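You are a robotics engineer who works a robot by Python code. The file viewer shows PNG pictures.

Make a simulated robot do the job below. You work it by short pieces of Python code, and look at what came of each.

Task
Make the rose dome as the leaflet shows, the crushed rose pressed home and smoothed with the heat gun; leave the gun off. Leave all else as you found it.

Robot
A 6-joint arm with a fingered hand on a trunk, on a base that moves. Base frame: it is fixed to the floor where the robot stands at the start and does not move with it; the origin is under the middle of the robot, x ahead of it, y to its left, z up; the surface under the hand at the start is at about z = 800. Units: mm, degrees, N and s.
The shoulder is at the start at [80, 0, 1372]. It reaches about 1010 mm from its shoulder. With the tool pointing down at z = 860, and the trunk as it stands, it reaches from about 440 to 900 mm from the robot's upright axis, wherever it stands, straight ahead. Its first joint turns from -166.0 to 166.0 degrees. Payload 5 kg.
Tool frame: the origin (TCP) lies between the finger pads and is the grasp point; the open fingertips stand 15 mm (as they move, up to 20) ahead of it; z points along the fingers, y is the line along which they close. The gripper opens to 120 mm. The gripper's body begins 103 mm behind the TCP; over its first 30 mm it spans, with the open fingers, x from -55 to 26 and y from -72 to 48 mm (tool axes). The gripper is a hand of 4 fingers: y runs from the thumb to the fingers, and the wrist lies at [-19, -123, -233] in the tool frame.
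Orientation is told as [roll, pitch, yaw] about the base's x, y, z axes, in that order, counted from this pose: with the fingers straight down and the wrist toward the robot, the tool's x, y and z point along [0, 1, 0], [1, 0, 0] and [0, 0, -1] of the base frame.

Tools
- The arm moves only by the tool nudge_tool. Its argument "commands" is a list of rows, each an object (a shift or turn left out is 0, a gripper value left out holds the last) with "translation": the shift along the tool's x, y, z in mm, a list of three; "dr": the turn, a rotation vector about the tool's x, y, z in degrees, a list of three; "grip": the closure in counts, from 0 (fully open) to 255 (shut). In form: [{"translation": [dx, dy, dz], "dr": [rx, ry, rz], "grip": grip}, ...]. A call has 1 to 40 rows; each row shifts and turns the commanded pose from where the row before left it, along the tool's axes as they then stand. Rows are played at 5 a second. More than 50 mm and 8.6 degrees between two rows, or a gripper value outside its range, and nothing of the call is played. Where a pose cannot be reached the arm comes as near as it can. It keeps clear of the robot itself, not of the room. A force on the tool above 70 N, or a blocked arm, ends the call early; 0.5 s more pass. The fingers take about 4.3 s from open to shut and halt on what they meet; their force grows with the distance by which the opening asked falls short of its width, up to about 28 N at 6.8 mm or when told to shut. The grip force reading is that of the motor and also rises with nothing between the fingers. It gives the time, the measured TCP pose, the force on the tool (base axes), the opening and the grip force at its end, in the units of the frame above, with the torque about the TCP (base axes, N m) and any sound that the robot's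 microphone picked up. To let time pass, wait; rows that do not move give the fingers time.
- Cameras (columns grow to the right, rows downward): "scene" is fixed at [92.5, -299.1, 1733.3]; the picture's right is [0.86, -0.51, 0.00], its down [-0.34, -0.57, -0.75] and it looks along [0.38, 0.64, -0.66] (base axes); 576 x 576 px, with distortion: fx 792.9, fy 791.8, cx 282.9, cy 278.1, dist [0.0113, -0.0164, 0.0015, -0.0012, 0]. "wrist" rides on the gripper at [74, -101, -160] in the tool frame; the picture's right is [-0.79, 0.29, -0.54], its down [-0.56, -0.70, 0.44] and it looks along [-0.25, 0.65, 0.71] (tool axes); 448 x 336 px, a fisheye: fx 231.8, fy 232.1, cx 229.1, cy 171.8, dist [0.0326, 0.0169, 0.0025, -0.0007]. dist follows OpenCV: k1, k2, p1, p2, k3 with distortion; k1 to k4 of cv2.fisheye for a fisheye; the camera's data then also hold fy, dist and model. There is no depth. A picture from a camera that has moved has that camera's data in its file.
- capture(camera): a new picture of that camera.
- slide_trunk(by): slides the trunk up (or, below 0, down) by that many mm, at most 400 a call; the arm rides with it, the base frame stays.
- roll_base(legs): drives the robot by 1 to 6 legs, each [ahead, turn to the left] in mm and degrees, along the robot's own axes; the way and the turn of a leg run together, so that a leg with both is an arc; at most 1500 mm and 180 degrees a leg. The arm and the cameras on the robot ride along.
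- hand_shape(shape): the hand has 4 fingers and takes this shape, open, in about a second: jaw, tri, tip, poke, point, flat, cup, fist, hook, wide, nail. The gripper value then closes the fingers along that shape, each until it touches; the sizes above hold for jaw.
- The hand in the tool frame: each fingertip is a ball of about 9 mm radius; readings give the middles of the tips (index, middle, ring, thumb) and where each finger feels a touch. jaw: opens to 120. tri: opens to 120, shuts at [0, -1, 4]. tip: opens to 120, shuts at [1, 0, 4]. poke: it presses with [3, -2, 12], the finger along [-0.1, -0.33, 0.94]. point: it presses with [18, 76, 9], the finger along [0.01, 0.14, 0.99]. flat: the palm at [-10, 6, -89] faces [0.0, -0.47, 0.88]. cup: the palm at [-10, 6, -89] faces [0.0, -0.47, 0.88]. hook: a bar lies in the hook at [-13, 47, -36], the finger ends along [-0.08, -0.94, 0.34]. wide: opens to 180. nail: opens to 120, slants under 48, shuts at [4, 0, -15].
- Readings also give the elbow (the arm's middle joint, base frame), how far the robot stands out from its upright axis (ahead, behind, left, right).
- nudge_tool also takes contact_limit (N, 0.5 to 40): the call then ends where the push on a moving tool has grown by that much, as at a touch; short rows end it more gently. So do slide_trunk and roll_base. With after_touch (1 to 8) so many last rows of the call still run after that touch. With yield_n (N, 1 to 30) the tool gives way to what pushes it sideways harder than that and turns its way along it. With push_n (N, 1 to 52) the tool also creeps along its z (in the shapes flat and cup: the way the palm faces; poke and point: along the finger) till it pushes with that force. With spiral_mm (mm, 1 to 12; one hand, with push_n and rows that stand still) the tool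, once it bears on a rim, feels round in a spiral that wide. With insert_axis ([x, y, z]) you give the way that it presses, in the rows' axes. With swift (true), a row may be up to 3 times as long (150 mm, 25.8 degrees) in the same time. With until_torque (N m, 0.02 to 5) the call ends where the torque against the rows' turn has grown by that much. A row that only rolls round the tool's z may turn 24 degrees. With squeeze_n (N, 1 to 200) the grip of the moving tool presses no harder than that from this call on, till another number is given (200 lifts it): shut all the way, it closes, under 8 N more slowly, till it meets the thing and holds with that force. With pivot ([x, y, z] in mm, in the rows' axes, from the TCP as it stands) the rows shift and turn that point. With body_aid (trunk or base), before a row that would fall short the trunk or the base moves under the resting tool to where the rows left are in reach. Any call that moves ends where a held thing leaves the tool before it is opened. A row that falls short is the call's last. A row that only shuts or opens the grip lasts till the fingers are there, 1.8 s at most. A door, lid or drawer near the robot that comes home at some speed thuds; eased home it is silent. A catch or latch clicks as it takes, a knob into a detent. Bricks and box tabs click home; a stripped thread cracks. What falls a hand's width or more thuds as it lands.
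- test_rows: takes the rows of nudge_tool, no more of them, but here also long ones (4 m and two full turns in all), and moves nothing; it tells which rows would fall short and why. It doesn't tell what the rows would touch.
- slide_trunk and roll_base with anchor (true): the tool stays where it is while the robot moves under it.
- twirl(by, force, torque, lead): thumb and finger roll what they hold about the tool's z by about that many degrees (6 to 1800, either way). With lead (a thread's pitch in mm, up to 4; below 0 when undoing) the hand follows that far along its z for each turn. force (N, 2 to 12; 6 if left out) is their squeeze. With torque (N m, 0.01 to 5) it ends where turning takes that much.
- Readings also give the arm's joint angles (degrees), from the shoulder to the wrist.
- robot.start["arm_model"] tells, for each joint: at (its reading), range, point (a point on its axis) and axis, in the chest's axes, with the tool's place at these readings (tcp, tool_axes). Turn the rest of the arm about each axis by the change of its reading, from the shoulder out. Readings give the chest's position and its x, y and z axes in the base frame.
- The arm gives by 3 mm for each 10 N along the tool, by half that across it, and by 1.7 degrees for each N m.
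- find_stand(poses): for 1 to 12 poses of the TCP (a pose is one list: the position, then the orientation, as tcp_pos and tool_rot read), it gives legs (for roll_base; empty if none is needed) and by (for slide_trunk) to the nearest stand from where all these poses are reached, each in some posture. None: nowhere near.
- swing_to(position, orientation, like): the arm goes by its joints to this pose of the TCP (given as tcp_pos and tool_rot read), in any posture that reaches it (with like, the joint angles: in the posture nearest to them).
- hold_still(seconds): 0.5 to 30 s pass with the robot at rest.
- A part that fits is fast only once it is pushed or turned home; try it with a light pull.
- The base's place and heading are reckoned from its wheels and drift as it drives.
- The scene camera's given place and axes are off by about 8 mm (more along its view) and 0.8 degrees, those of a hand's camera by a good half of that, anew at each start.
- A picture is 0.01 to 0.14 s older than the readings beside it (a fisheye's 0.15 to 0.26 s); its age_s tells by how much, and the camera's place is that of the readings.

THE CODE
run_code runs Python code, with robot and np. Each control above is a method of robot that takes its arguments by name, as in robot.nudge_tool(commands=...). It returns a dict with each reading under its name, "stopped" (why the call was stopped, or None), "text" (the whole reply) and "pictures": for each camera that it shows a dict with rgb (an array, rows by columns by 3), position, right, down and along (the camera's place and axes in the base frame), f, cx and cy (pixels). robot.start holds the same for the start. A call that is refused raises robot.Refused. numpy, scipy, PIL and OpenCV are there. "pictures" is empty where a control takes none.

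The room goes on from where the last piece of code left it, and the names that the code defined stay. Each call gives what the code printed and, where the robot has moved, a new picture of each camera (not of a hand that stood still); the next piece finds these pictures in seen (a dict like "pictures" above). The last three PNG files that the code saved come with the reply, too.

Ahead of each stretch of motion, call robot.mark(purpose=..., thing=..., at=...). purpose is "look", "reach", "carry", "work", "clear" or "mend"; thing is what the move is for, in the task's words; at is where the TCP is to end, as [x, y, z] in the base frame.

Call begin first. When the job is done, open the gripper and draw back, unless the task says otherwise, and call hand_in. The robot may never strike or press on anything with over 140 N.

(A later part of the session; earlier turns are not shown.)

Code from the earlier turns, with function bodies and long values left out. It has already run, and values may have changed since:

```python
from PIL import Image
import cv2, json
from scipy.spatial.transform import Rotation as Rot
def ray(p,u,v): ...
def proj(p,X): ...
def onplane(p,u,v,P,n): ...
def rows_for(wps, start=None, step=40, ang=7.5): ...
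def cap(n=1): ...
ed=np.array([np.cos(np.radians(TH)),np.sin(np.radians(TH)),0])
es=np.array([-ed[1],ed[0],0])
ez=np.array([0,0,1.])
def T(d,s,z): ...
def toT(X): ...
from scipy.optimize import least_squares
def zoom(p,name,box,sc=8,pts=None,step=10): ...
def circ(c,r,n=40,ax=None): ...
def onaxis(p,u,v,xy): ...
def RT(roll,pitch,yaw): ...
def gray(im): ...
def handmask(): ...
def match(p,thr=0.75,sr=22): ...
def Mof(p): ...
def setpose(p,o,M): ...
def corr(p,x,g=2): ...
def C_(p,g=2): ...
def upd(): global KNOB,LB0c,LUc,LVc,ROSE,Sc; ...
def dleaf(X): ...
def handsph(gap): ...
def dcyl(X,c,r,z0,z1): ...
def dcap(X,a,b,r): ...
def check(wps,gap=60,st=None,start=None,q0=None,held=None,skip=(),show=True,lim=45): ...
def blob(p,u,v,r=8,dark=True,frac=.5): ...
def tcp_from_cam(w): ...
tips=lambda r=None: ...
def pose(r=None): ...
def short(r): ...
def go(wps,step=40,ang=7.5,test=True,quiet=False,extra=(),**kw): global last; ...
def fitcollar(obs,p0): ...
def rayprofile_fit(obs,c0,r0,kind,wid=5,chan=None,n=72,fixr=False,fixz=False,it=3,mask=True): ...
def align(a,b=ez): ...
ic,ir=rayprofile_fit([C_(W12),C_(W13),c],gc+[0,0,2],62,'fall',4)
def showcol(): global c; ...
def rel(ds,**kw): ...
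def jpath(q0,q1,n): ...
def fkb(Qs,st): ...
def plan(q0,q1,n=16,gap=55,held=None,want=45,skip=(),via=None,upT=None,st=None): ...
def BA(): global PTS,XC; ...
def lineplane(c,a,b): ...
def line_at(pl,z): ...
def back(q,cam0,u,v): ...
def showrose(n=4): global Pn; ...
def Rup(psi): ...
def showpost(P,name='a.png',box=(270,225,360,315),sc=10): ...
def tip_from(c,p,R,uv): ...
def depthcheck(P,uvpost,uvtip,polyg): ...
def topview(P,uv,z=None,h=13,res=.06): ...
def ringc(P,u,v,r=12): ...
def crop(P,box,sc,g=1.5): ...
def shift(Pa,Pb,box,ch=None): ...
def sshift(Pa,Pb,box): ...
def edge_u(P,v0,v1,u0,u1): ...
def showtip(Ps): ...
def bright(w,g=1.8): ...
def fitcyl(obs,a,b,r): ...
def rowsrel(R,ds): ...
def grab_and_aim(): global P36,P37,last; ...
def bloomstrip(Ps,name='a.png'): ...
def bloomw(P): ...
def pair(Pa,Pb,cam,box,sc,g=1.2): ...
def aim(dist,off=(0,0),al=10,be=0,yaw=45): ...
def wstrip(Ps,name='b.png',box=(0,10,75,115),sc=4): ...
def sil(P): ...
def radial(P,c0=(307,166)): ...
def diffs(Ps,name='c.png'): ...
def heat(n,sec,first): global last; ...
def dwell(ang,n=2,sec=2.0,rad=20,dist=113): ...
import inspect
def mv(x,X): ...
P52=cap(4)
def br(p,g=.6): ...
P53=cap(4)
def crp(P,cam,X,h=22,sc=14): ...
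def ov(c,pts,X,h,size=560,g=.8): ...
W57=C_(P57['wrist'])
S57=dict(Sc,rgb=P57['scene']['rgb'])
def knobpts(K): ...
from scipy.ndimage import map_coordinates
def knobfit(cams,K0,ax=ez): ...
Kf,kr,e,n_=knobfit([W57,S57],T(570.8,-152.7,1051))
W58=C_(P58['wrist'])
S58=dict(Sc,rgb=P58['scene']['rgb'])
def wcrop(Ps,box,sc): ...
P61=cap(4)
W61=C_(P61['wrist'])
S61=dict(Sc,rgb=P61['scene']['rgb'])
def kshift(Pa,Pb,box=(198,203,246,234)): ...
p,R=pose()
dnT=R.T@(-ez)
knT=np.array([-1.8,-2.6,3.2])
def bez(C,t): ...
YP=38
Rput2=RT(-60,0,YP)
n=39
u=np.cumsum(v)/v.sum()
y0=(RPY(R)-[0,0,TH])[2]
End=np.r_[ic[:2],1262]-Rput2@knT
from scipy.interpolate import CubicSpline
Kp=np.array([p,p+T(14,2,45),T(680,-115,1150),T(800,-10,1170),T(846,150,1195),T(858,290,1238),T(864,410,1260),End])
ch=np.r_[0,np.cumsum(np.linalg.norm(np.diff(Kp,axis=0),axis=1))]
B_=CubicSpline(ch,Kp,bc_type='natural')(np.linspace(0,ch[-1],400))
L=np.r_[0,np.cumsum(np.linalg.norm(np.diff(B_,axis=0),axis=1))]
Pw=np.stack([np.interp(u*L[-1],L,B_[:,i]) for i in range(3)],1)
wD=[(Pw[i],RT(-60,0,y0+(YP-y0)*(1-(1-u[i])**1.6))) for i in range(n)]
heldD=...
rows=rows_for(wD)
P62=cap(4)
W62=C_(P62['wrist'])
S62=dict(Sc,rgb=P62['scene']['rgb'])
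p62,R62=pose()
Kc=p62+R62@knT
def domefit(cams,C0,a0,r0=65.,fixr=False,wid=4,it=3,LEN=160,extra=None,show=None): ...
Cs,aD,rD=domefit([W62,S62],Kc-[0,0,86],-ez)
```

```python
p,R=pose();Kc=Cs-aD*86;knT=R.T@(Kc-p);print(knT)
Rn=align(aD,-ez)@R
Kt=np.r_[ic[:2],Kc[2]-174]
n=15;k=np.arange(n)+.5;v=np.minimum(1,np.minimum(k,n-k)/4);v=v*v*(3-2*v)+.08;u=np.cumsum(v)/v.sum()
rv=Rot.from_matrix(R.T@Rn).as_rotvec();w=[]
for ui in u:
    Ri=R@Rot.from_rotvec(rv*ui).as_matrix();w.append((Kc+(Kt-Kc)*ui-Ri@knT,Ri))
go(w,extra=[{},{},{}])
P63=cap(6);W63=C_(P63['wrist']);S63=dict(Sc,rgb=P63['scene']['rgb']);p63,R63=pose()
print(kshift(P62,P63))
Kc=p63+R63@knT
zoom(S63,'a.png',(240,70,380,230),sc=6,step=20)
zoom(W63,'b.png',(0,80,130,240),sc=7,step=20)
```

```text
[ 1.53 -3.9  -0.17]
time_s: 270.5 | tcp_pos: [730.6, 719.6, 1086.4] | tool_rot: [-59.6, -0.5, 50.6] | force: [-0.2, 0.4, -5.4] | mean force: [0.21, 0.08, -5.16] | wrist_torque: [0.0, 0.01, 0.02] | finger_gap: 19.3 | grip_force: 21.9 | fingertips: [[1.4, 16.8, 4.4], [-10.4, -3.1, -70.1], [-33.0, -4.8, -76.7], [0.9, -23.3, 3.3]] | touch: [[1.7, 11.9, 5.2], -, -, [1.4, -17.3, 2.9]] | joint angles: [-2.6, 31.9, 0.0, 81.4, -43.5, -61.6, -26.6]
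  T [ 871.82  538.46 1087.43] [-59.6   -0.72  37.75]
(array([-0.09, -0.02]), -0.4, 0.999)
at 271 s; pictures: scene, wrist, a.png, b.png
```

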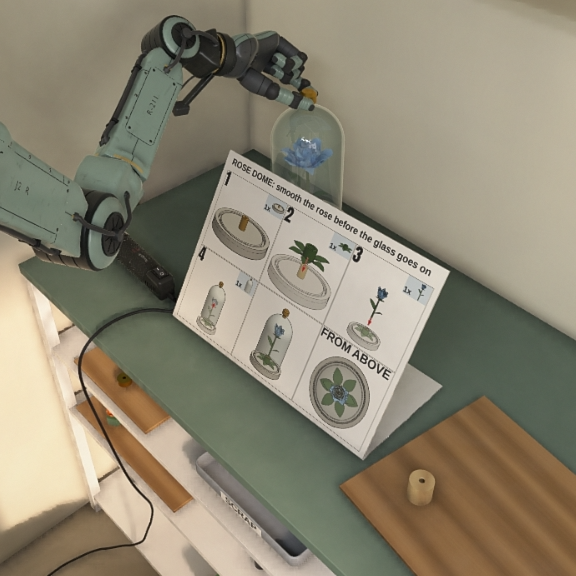

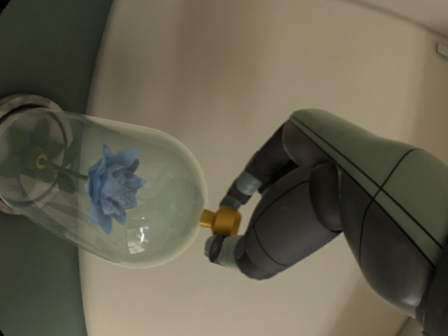

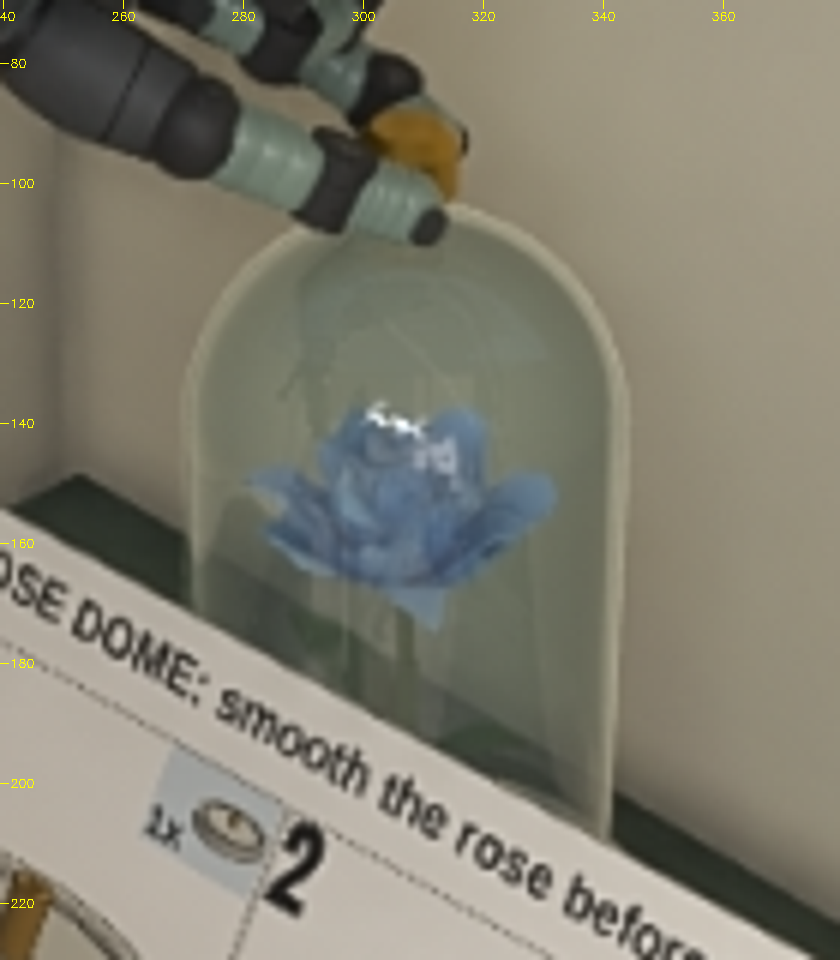

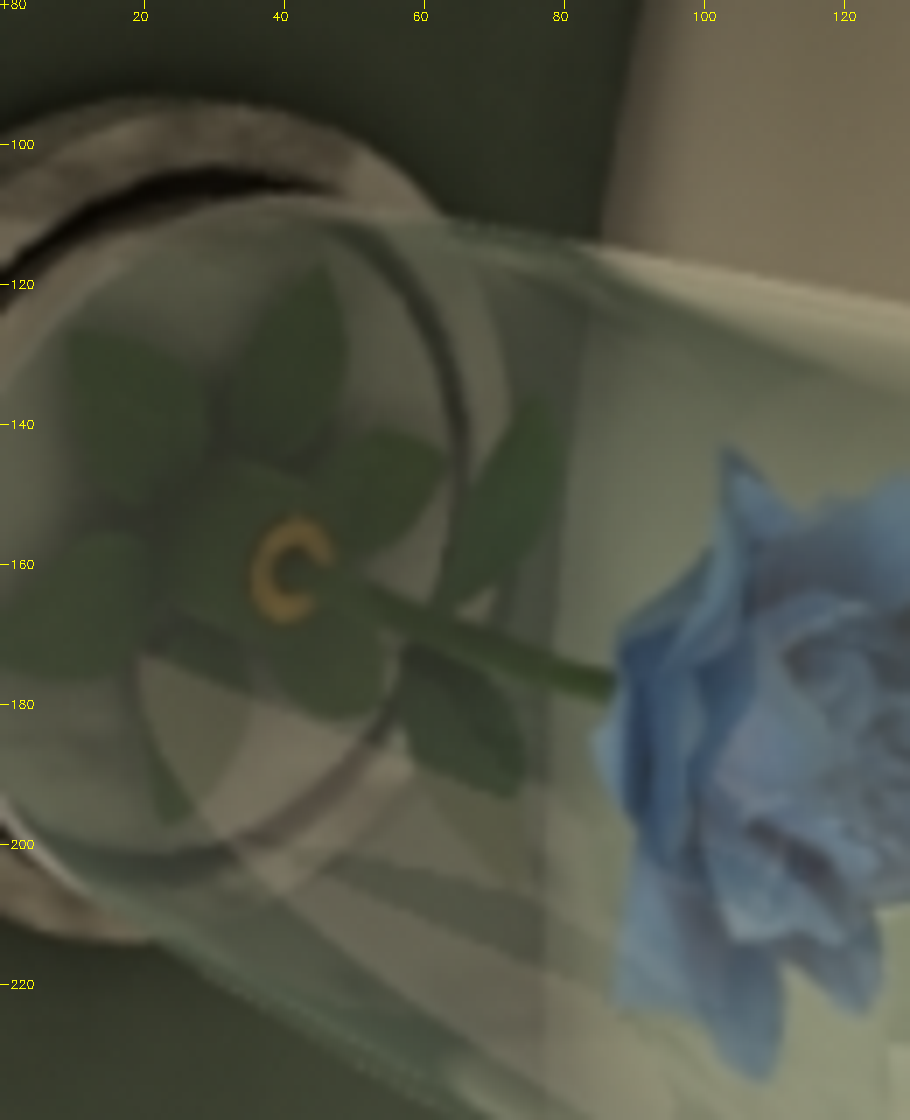

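```python
m=np.zeros((576,576),np.uint8);cv2.fillPoly(m,[np.array([(228,145),(452,269),(362,459),(173,316)])],1);m[:112,:318]=1;S63['mask']=m>0
C2,a2,r2=domefit([W63,S63],Kc-[0,0,86],-ez,rD,fixr=True)
C3,a3,r3=domefit([W63],C2,a2,rD,fixr=True)
gcn,grn=rayprofile_fit([W63],ic,65,'dark',wid=6,fixz=True)
icn,irn=rayprofile_fit([W63],gcn,61.6,'fall',wid=4,fixz=True)
ocn,orn=rayprofile_fit([W63],gcn,68,'rise',wid=4,fixz=True)
bcn,brn=rayprofile_fit([W63],gcn,80,'fall',wid=4,fixz=True)
rimc=C3+a3*160
zoom(br(W63),'a.png',(0,85,100,225),sc=8,step=20,pts=np.vstack([circ(rimc,rD,60,a3)]))
zoom(br(W63),'b.png',(0,85,100,225),sc=8,step=20,pts=np.vstack([circ(np.r_[rimc[:2],ic[2]],rD-1.2,60)]))
```

```text
sphere [ 867.31  536.03 1001.24] r 65.64 tilt deg [-0.2  -0.44] rim [866.75 534.8  841.25] knob [ 867.6   536.69 1087.24] [(90, 0.24), (65, 0.34)]
sphere [ 867.96  535.87 1001.67] r 65.64 tilt deg [-0.45 -0.36] rim [866.72 534.87 841.68] knob [ 868.63  536.4  1087.67] [(90, 0.19)]
circle [870.57 534.71 819.67] r 64.78 n 51 med 0.52
Traceback (most recent call last):
  File "code125", line 5, in <module>
    icn,irn=rayprofile_fit([W63],gcn,61.6,'fall',wid=4,fixz=True)
            ~~~~~~~~~~~~~~^^^^^^^^^^^^^^^^^^^^^^^^^^^^^^^^^^^^^^^
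  File "code38", line 31, in rayprofile_fit
    s_=least_squares(f,np.r_[c0,r0],loss='cauchy',f_scale=.4);c0,r0=s_.x[:3],s_.x[3]
  File "code38", line 30, in f
    z=c0[2] if fixz else x[2];P=O+D*((z-O[:,2])/D[:,2])[:,None];return np.linalg.norm(P[:,:2]-x[:2],axis=1)-(r0 if fixr else x[3])
                                        ~^^^^^
IndexError: too many indices for array: array is 1-dimensional, but 2 were indexed
at 271 s; pictures: none, as the robot has not moved
```

```python
from scipy.ndimage import gaussian_filter1d
def ringfit(cam,c0,r0,kind,wid=4,n=90,it=3):
    c0=np.array(c0,float);g=cam['rgb'].astype(float).mean(2)
    for _ in range(it):
        Pn=[]
        for a in np.linspace(0,2*np.pi,n,endpoint=False):
            rr=np.linspace(r0-wid,r0+wid,81);X=c0+rr[:,None]*np.array([np.cos(a),np.sin(a),0]);uv=proj(cam,X)
            if (uv<.5).any():continue
            v=map_coordinates(g,[uv[:,1],uv[:,0]],order=3,mode='nearest')
            sc={'dark':-gaussian_filter1d(v,3),'fall':-gaussian_filter1d(v,3,order=1,mode='nearest'),'rise':gaussian_filter1d(v,3,order=1,mode='nearest')}[kind];i=sc.argmax()
            if 5<i<75:Pn.append(X[i,:2])
        Pn=np.array(Pn);s_=least_squares(lambda x:np.linalg.norm(Pn-x[:2],axis=1)-x[2],np.r_[c0[:2],r0],loss='cauchy',f_scale=.4);c0[:2]=s_.x[:2];r0=s_.x[2]
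    print(kind,toT(c0),'r %.2f'%r0,len(Pn),'med %.2f'%np.median(np.abs(s_.fun)));return c0,r0
gcn,grn=ringfit(W63,ic,65,'dark',6)
icn,irn=ringfit(W63,gcn,62,'fall')
ocn,orn=ringfit(W63,gcn,68,'rise')
bcn,brn=ringfit(W63,gcn,79,'fall')
rimc=C3+a3*160
zoom(br(W63),'a.png',(0,85,100,225),sc=8,step=20,pts=np.vstack([circ(rimc,rD,60,a3)]))
zoom(br(W63),'b.png',(0,85,100,225),sc=8,step=20,pts=np.vstack([circ(np.r_[rimc[:2],ic[2]],rD-1.2,60)]))
```

```text
dark [867.44 536.15 824.65] r 63.47 64 med 0.50
fall [867.81 535.51 824.65] r 60.47 64 med 0.31
rise [867.37 534.72 824.65] r 67.01 62 med 0.65
fall [868.24 535.41 824.65] r 77.90 55 med 0.28
at 271 s; pictures: a.png, b.png
```

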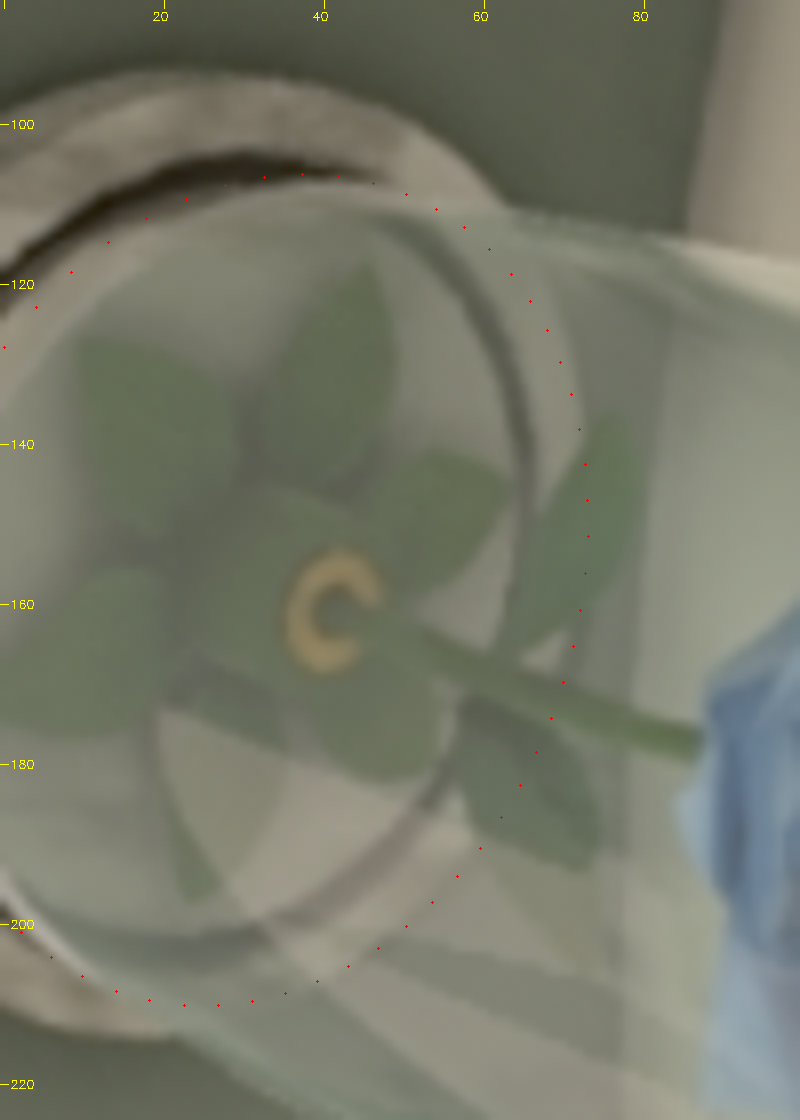

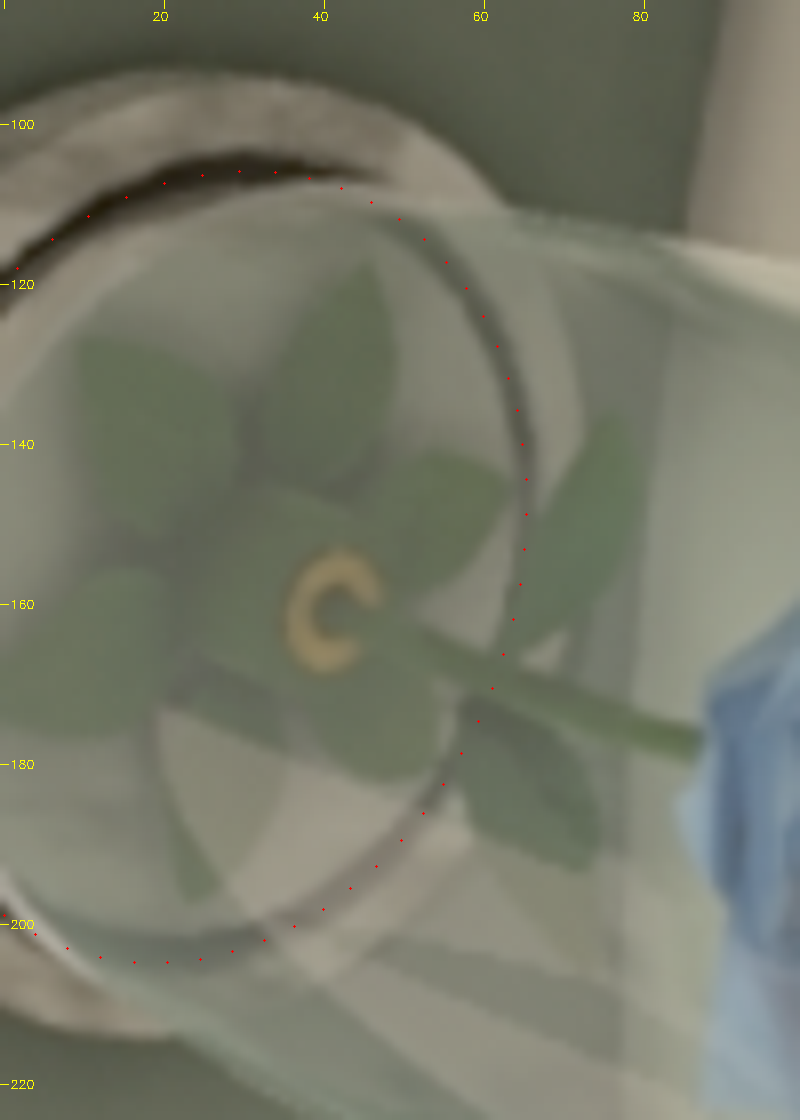

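```python
src=inspect.getsource(domefit).replace('.45*g.max()','.8*g.max()').replace('def domefit','def domefit2').replace('return C,a,r\n','return C,a,r,np.array(UV),who\n')
exec(src)
C2,a2,r2,UV,who=domefit2([W62,S62],Cs,aD,64.5,wid=3)
C2,a2,r2,UV,who=domefit2([W63,S63],Kc-[0,0,86],-ez,64.5,wid=3)
rimc=C2+a2*160
c=br(W63);box=(0,85,130,255);sc=7
im=np.array(Image.fromarray(c['rgb']).crop(box).resize((130*sc,170*sc),Image.BICUBIC))
for a_,b_ in UV[who==0]: cv2.circle(im,(int((a_+.5-box[0])*sc),int((b_+.5-box[1])*sc)),1,(0,0,255),-1)
for a_,b_ in proj(c,circ(rimc,r2,50,a2)): cv2.circle(im,(int((a_+.5-box[0])*sc),int((b_+.5-box[1])*sc)),1,(255,0,0),-1)
Image.fromarray(im).save('a.png')
```

```text
sphere [ 869.32  536.22 1176.2 ] r 65.55 tilt deg [-0.76 -0.77] rim [ 867.2   534.08 1016.23] knob [ 870.46  537.37 1262.18] [(90, 0.36), (90, 0.26)]
sphere [ 867.36  536.05 1001.49] r 65.56 tilt deg [-0.17 -0.45] rim [866.9  534.8  841.49] knob [ 867.61  536.72 1087.48] [(89, 0.21), (65, 0.42)]
at 271 s; pictures: a.png
```

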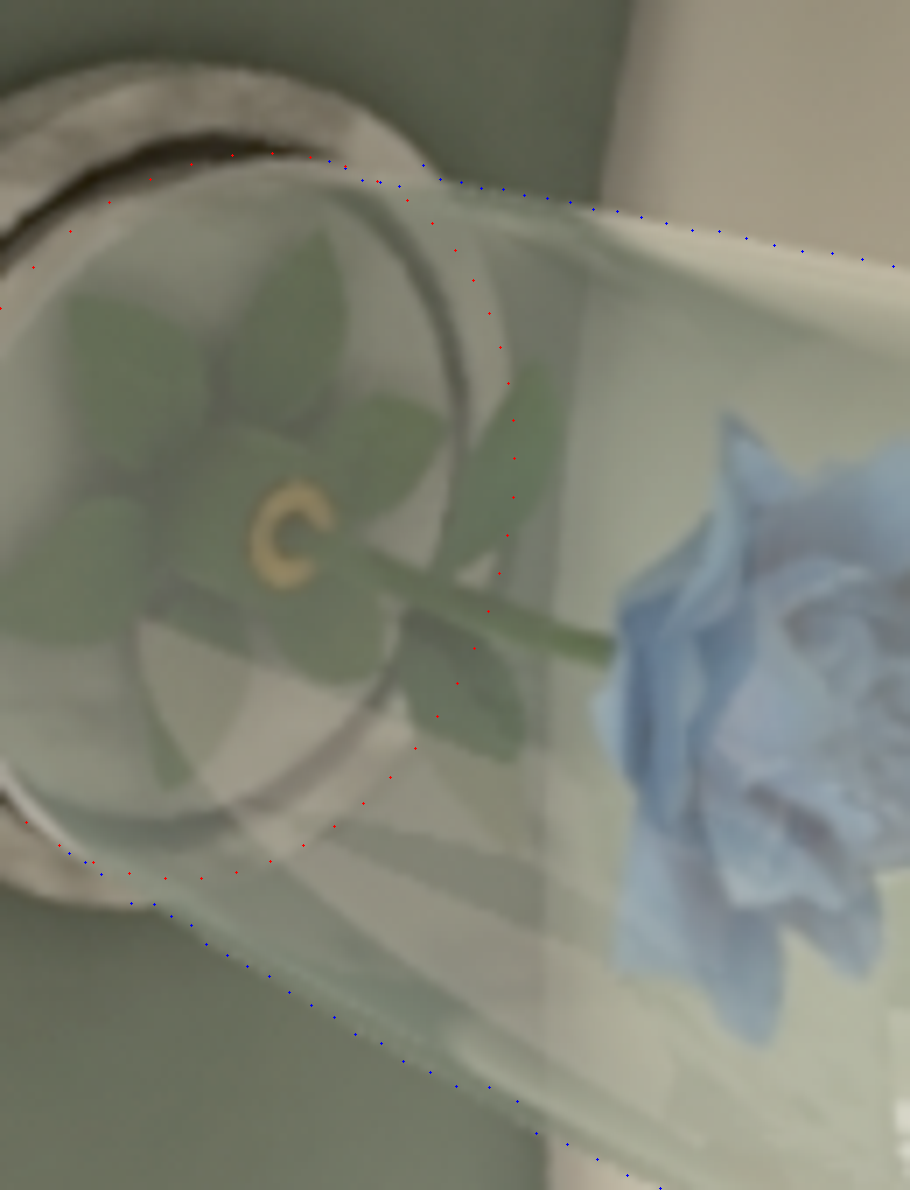

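```python
robot.mark(purpose='carry',thing='glass dome',at=(p63+T(1.5,.8,-24)).tolist())
rel([T(1.0,.5,-4),T(.5,.3,-5),T(0,0,-4)]+[[0,0,-2]]*8,contact_limit=5)
P64=cap(6);W64=C_(P64['wrist']);S64=dict(Sc,rgb=P64['scene']['rgb']);p64,R64=pose()
print(kshift(P63,P64))
m=np.zeros((576,576),np.uint8);cv2.fillPoly(m,[np.array([(228,145),(452,269),(362,459),(173,316)])],1);m[:124,:318]=1;S64['mask']=m>0
Kc=p64+R64@knT
C2,a2,r2,UV,who=domefit2([W64,S64],Kc-[0,0,86],-ez,65.55,fixr=True,wid=3)
ringfit(W64,gcn,78,'fall')
zoom(S64,'a.png',(240,70,380,230),sc=6,step=20)
zoom(br(W64),'b.png',(0,80,130,240),sc=7,step=20)
```

```text
time_s: 273.1 | tcp_pos: [732.0, 720.8, 1066.3] | tool_rot: [-59.7, -0.5, 50.7] | force: [1.9, -1.0, -1.5] | wrist_torque: [0.01, -0.02, 0.02] | finger_gap: 19.4 | grip_force: 21.6 | fingertips: [[2.4, 17.8, 4.9], [-10.4, -3.1, -70.1], [-33.0, -4.8, -76.7], [0.9, -23.3, 3.3]] | touch: [[1.9, 11.3, 4.3], -, -, [0.6, -16.9, 3.4]] | joint angles: [-2.6, 31.3, 0.0, 78.7, -44.8, -59.3, -24.0] | stopped in row 11: the force on the tool changed by as much as was asked; the commanded pose now lies on the row's line, as far along as the tool got
  T [ 873.14  539.52 1067.38] [-59.74  -0.73  37.77]
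(array([ 0.42, -0.51]), 0.35, 0.999)
sphere [870.77 537.45 981.75] r 65.55 tilt deg [ 0.42 -0.39] rim [871.95 536.36 821.76] knob [ 870.13  538.05 1067.75] [(90, 0.21), (58, 0.67)]
fall [869.14 534.81 824.65] r 78.22 60 med 0.28
at 273 s; pictures: scene, wrist, a.png, b.png
```

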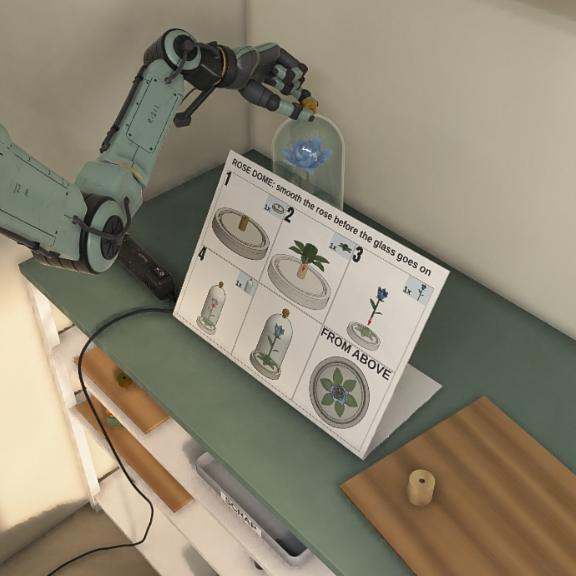

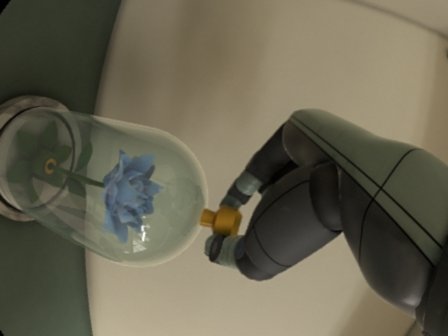

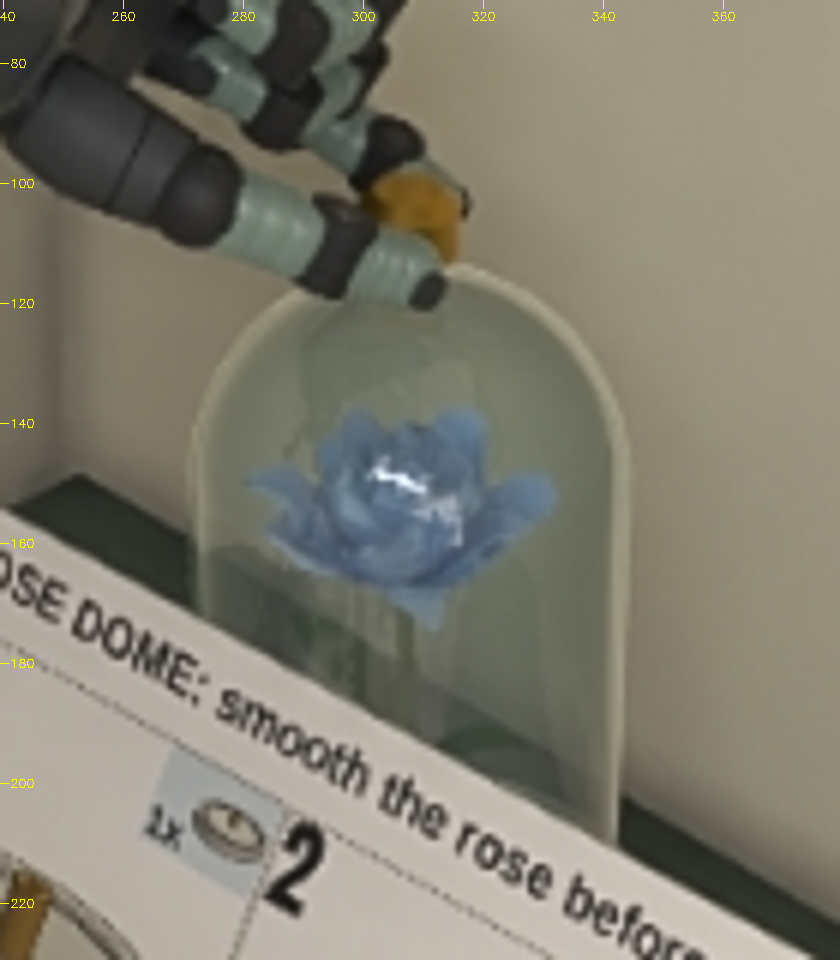

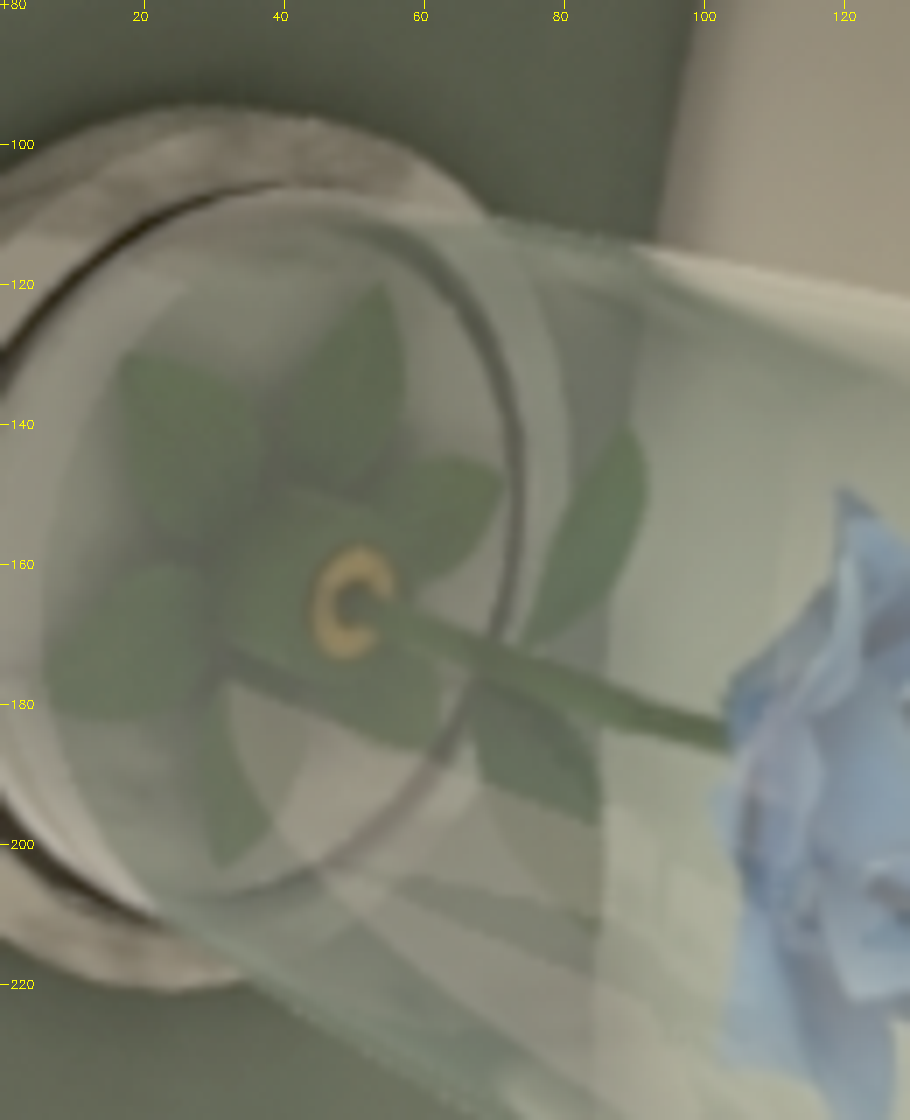

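```python
last=robot.hold_still(seconds=0.8);short(last);print('force T',toT(last['mean force']))
P65=cap(8);W65=C_(P65['wrist']);S65=dict(Sc,rgb=P65['scene']['rgb'],mask=S64['mask'])
def polar(cam,c,z,r0=52,r1=84,a0=-180,a1=180,W=1440,H=320):
    A,Rr_=np.meshgrid(np.radians(np.linspace(a0,a1,W)),np.linspace(r1,r0,H))
    X=np.r_[c[:2],z]+(Rr_*np.cos(A))[...,None]*ed+(Rr_*np.sin(A))[...,None]*es
    uv=proj(cam,X.reshape(-1,3)).reshape(H,W,2).astype(np.float32)
    im=cv2.remap(np.clip(cam['rgb'].astype(float)*2,0,255).astype(np.uint8),uv[...,0],uv[...,1],cv2.INTER_CUBIC)
    for r in(60,64,68,78):
        y=int((r1-r)/(r1-r0)*(H-1));im[y,::8]=(255,0,0);cv2.putText(im,str(r),(2,y),0,.4,(255,255,0))
    for a in range(-150,180,30):cv2.putText(im,str(a),(int((a-a0)/(a1-a0)*W)-8,12),0,.4,(255,255,0))
    return im
b63,_=ringfit(W63,np.r_[gcn[:2],823],78,'fall');b65,_=ringfit(W65,np.r_[gcn[:2],823],78,'fall')
Image.fromarray(np.vstack([polar(W63,b63,823),polar(W65,b65,823)])).save('a.png')
C2,a2,r2,UV,who=domefit2([W65,S65],Kc-[0,0,86],-ez,65.55,fixr=True,wid=3)
C3,a3,r3,UV,who=domefit2([W65],Kc-[0,0,86],-ez,65.55,fixr=True,wid=3)
print(toT(W65['position']))
```

```text
time_s: 273.9 | tcp_pos: [732.1, 720.9, 1066.3] | tool_rot: [-59.7, -0.5, 50.7] | force: [1.1, 0.5, -3.0] | mean force: [0.79, -0.29, -2.23] | wrist_torque: [0.04, -0.05, -0.04] | finger_gap: 19.4 | grip_force: 22.4 | fingertips: [[2.4, 17.8, 4.9], [-10.4, -3.1, -70.1], [-33.0, -4.8, -76.7], [0.9, -23.3, 3.3]] | touch: [[2.7, 11.8, 4.2], -, -, [1.6, -17.5, 3.2]] | joint angles: [-2.6, 31.3, 0.0, 78.7, -44.8, -59.2, -24.0]
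  T [ 873.26  539.6  1067.41] [-59.75  -0.73  37.77]
force T [ 0.71 -0.46 -2.23]
fall [869.32 534.93 823.  ] r 78.36 55 med 0.20
fall [870.47 534.64 823.  ] r 78.74 59 med 0.29
sphere [870.89 537.66 981.68] r 65.55 tilt deg [ 0.5  -0.34] rim [872.28 536.71 821.69] knob [ 870.15  538.18 1067.68] [(90, 0.21), (58, 0.75)]
sphere [870.49 537.82 981.88] r 65.55 tilt deg [ 0.47 -0.33] rim [871.81 536.91 821.89] knob [ 869.78  538.31 1067.88] [(90, 0.16)]
[ 686.43  616.96 1085.56]
at 274 s; pictures: scene, wrist, a.png
```

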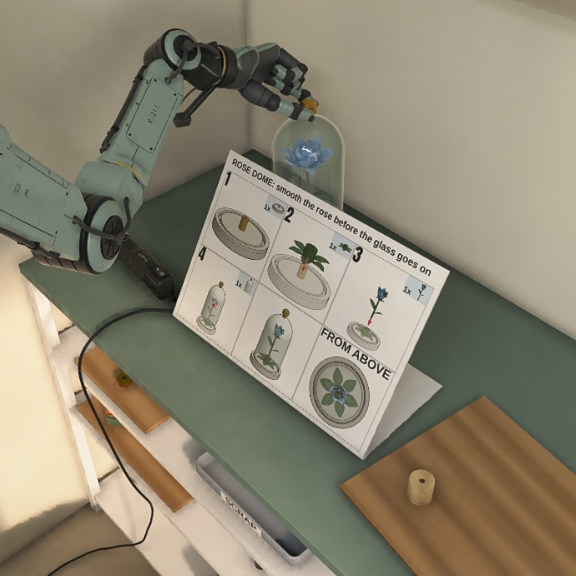

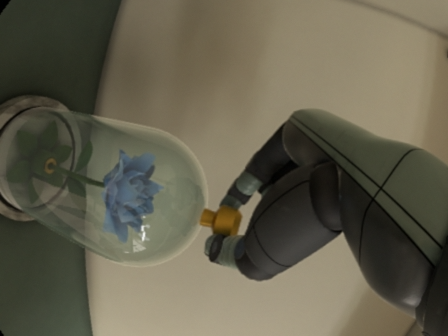

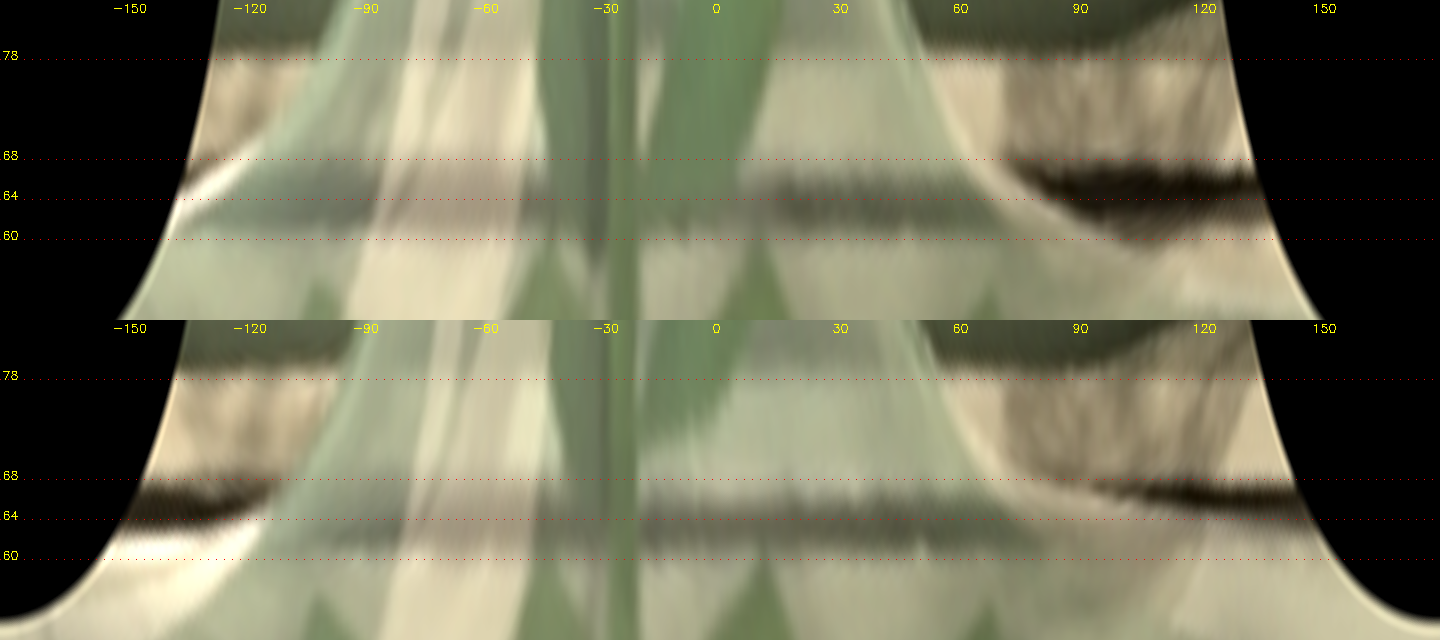

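```python
def look(tag=None):
    P=cap(8);W=C_(P['wrist']);S_=dict(Sc,rgb=P['scene']['rgb'],mask=S64['mask']);p,R=pose()
    b,_=ringfit(W,np.r_[gcn[:2],823],78,'fall');Kc=p+R@knT
    C,a,r,UV,who=domefit2([W],Kc-[0,0,86],-ez,65.55,fixr=True,wid=3)
    print('rim - base',toT(C+a*160-b),'force T',toT(last.get('mean force',last['force'])))
    return P,W,b
robot.mark(purpose='carry',thing='glass dome',at=(p64+T(-1,-1.7,-6)).tolist())
p,R=pose()
last=robot.nudge_tool(commands=rowsrel(R,[T(-.3,-.6,1.2),T(-.3,-.6,.8),T(-.3,-.5,.4)])+[{},{},{}]);short(last)
P66,W66,b66=look()
Image.fromarray(np.vstack([polar(W65,b65,823),polar(W66,b66,823)])).save('a.png')
```

```text
time_s: 275.5 | tcp_pos: [733.0, 718.5, 1067.9] | tool_rot: [-59.6, -0.5, 50.8] | force: [0.8, -0.3, -4.6] | mean force: [0.03, -0.14, -5.54] | wrist_torque: [0.01, 0.0, 0.0] | finger_gap: 18.7 | grip_force: 21.9 | fingertips: [[2.4, 17.8, 4.9], [-10.4, -3.1, -70.1], [-33.0, -4.8, -76.7], [0.9, -23.3, 3.3]] | touch: [[2.5, 11.6, 5.2], -, -, [1.0, -16.7, 2.8]] | joint angles: [-2.4, 31.2, 0.0, 79.4, -44.4, -59.5, -24.6]
  T [ 873.18  537.11 1068.73] [-59.66  -0.56  37.82]
fall [870.28 533.22 823.  ] r 78.66 59 med 0.33
sphere [869.13 535.71 983.04] r 65.55 tilt deg [-0.24  0.13] rim [868.45 536.06 823.04] knob [ 869.5   535.52 1069.04] [(90, 0.17)]
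rim - base [-1.84  2.84  0.04] force T [-0.   -0.14 -5.54]
at 276 s; pictures: scene, wrist, a.png
```

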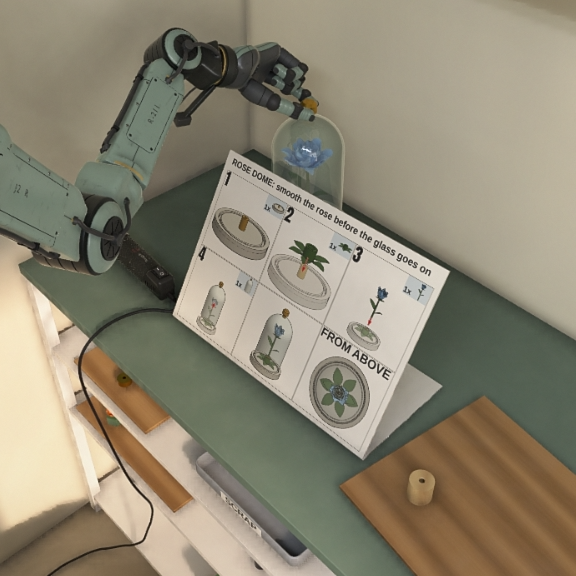

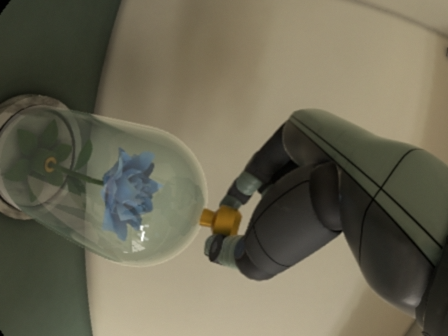

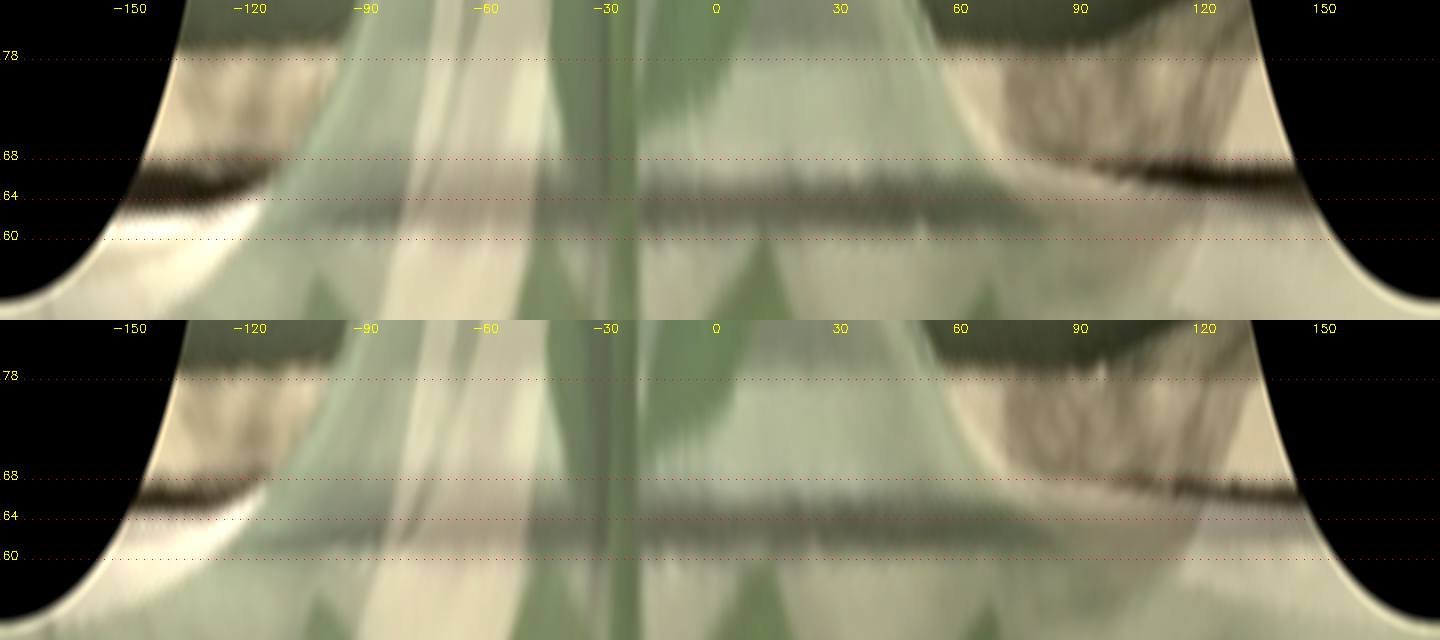

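```python
p,R=pose()
last=robot.nudge_tool(commands=rowsrel(R,[T(.3,-.8,0),T(.3,-.6,0),T(.1,-.4,-.3),[0,0,-.7],[0,0,-1]]+[[0,0,-1.5]]*8),contact_limit=5);short(last)
P67,W67,b67=look()
Image.fromarray(np.vstack([polar(W66,b66,823),polar(W67,b67,823)])).save('a.png')
zoom(br(W67),'b.png',(0,80,130,240),sc=7,step=20)
```

```text
time_s: 277.8 | tcp_pos: [733.8, 717.0, 1065.1] | tool_rot: [-59.8, -0.7, 50.6] | force: [-0.3, -0.4, -3.5] | wrist_torque: [0.03, 0.0, 0.01] | finger_gap: 18.7 | grip_force: 21.9 | fingertips: [[2.4, 17.8, 4.9], [-10.4, -3.1, -70.1], [-33.0, -4.8, -76.7], [0.0, -24.3, 2.7]] | touch: [[2.0, 11.8, 4.7], -, -, [0.0, -17.1, 3.7]] | joint angles: [-2.3, 31.0, 0.0, 79.0, -44.7, -58.8, -24.1] | stopped in row 9: the force on the tool changed by as much as was asked; the commanded pose now lies on the row's line, as far along as the tool got
  T [ 874.68  534.65 1066.21] [-59.79  -0.89  37.7 ]
fall [870.47 533.47 823.  ] r 78.57 61 med 0.28
sphere [871.44 532.57 981.06] r 65.55 tilt deg [-0.34 -0.1 ] rim [870.49 532.3  821.07] knob [ 871.95  532.72 1067.06] [(87, 0.2)]
rim - base [ 0.02 -1.16 -1.93] force T [-0.38 -0.32 -3.5 ]
at 278 s; pictures: scene, wrist, a.png, b.png
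```

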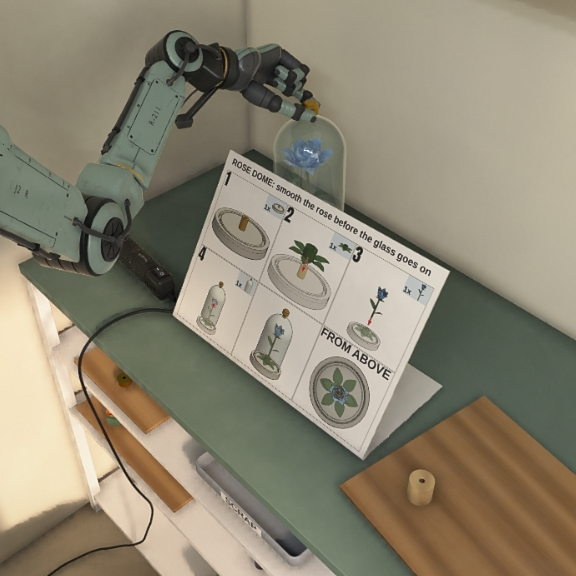

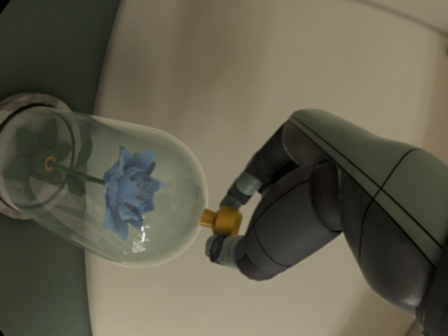

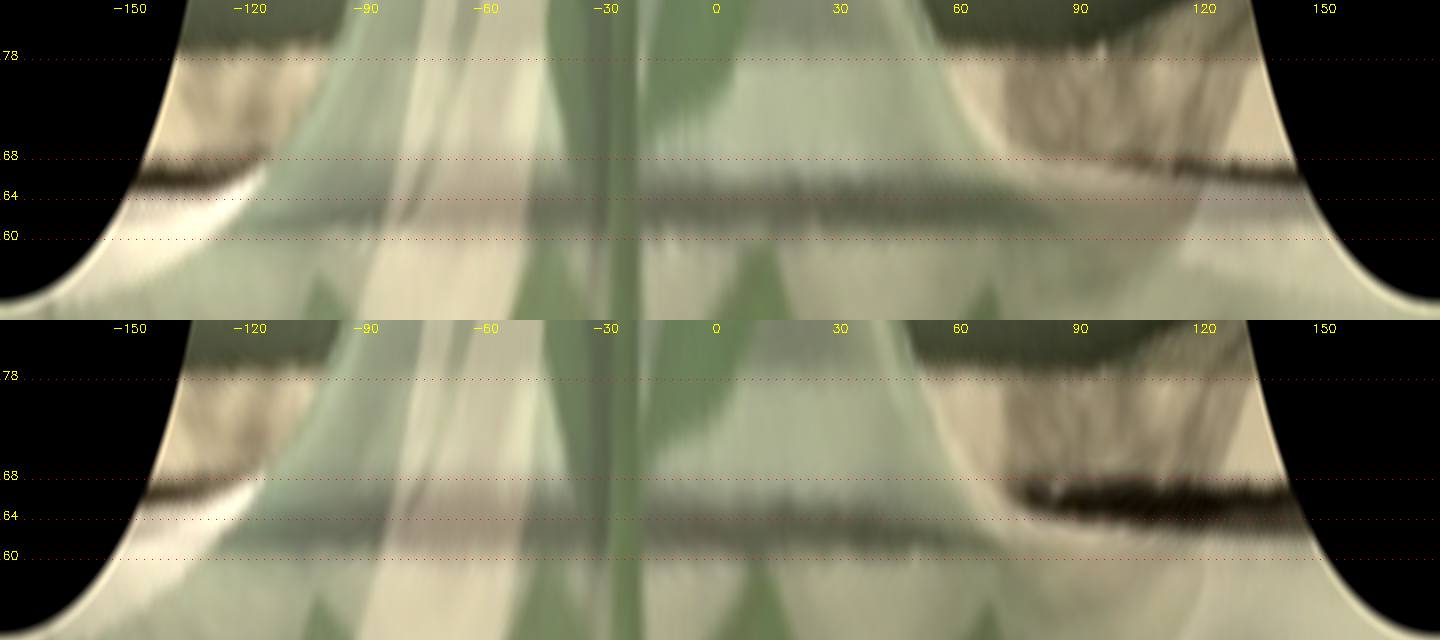

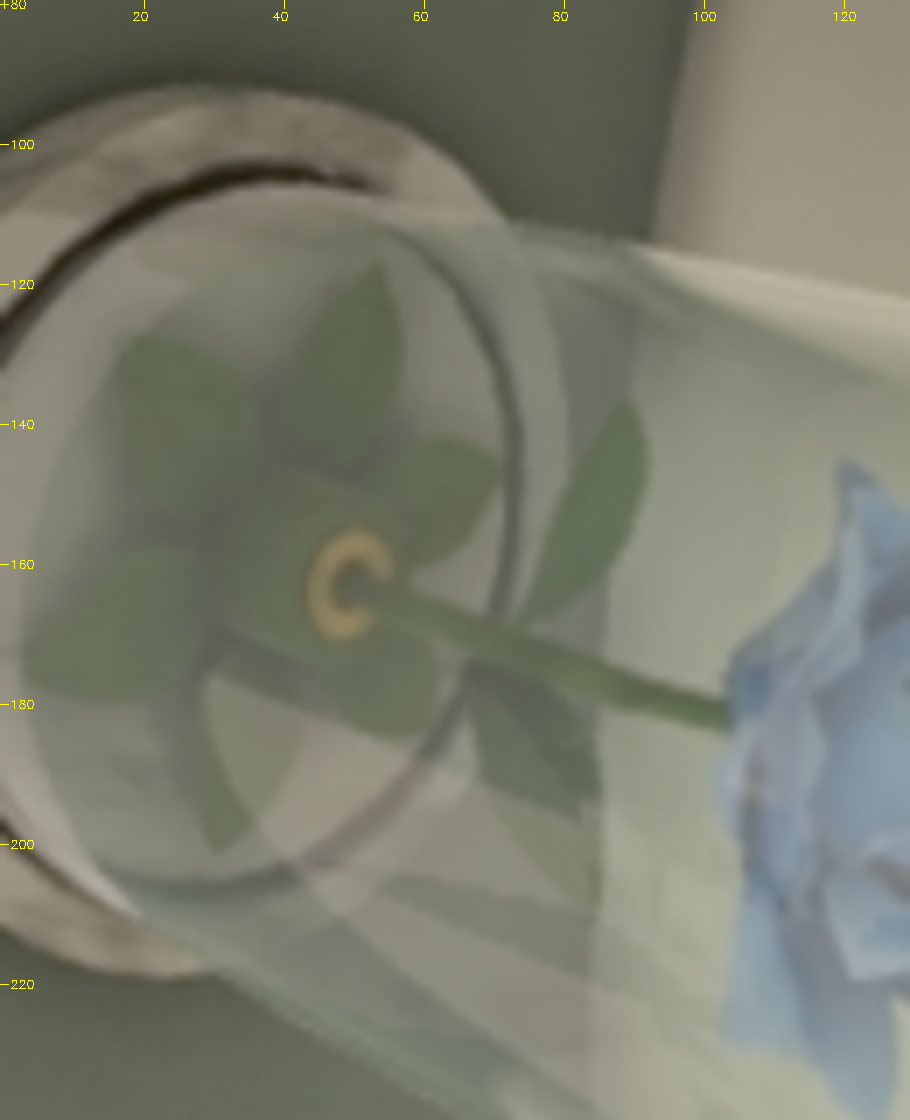

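```python
def rimprof(cam,C,a,r,th,Ls=np.arange(148,176,.25)):
    e1=ed-(ed@a)*a;e1/=np.linalg.norm(e1);e2=np.cross(e1,a);e2*=np.sign(e2@es)
    X=C+Ls[:,None,None]*a+r*(np.cos(np.radians(th))[None,:,None]*e1+np.sin(np.radians(th))[None,:,None]*e2)
    uv=proj(cam,X.reshape(-1,3)).reshape(len(Ls),len(th),2)
    return np.stack([map_coordinates(cam['rgb'][...,k].astype(float),[uv[...,1],uv[...,0]],order=3) for k in range(3)],-1),Ls
ims=[]
for cams,cam,C0 in(([W62],W62,Cs),([W62,S62],S62,Cs),([W57],W57,Kf-[0,0,86]),([W63],W63,Cs-[0,0,175]),([W66],W66,Cs-[0,0,194]),([W67],W67,Cs-[0,0,195])):
    C,a,r,_,_=domefit2(cams,C0,-ez,65.55,fixr=True,wid=4)
    im,Ls=rimprof(cam,C,a,64.5,np.linspace(-180,180,1440),np.arange(146,178,.2))
    im=np.clip((im-np.median(im[im>0]))*3+128,0,255).astype(np.uint8)
    for l in(155,160,165,170):
        y=int((l-146)/.2);im[y,::8]=(255,0,0);cv2.putText(im,str(l),(2,y),0,.4,(255,255,0))
    ims.append(im)
Image.fromarray(np.vstack(ims)).save('a.png')
```

```text
sphere [ 871.95  535.86 1176.61] r 65.55 tilt deg [-1.97 -0.61] rim [ 866.45  534.16 1016.72] knob [ 874.9   536.78 1262.56] [(88, 0.19)]
sphere [ 869.3   536.2  1176.21] r 65.55 tilt deg [-0.75 -0.76] rim [ 867.2   534.07 1016.24] knob [ 870.43  537.35 1262.19] [(90, 0.38), (90, 0.26)]
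sphere [ 570.87 -157.57  963.19] r 65.55 tilt deg [-0.35 -0.79] rim [ 569.89 -159.78  803.21] knob [ 571.4  -156.38 1049.18] [(90, 0.81)]
sphere [ 867.78  535.97 1001.81] r 65.55 tilt deg [-0.41 -0.4 ] rim [866.64 534.85 841.82] knob [ 868.4   536.58 1087.81] [(90, 0.19)]
sphere [869.14 535.71 983.03] r 65.55 tilt deg [-0.23  0.11] rim [868.51 536.03 823.04] knob [ 869.48  535.55 1069.03] [(90, 0.17)]
sphere [871.42 532.58 981.07] r 65.55 tilt deg [-0.36 -0.09] rim [870.4  532.33 821.07] knob [ 871.96  532.72 1067.07] [(87, 0.19)]
at 278 s; pictures: a.png
```

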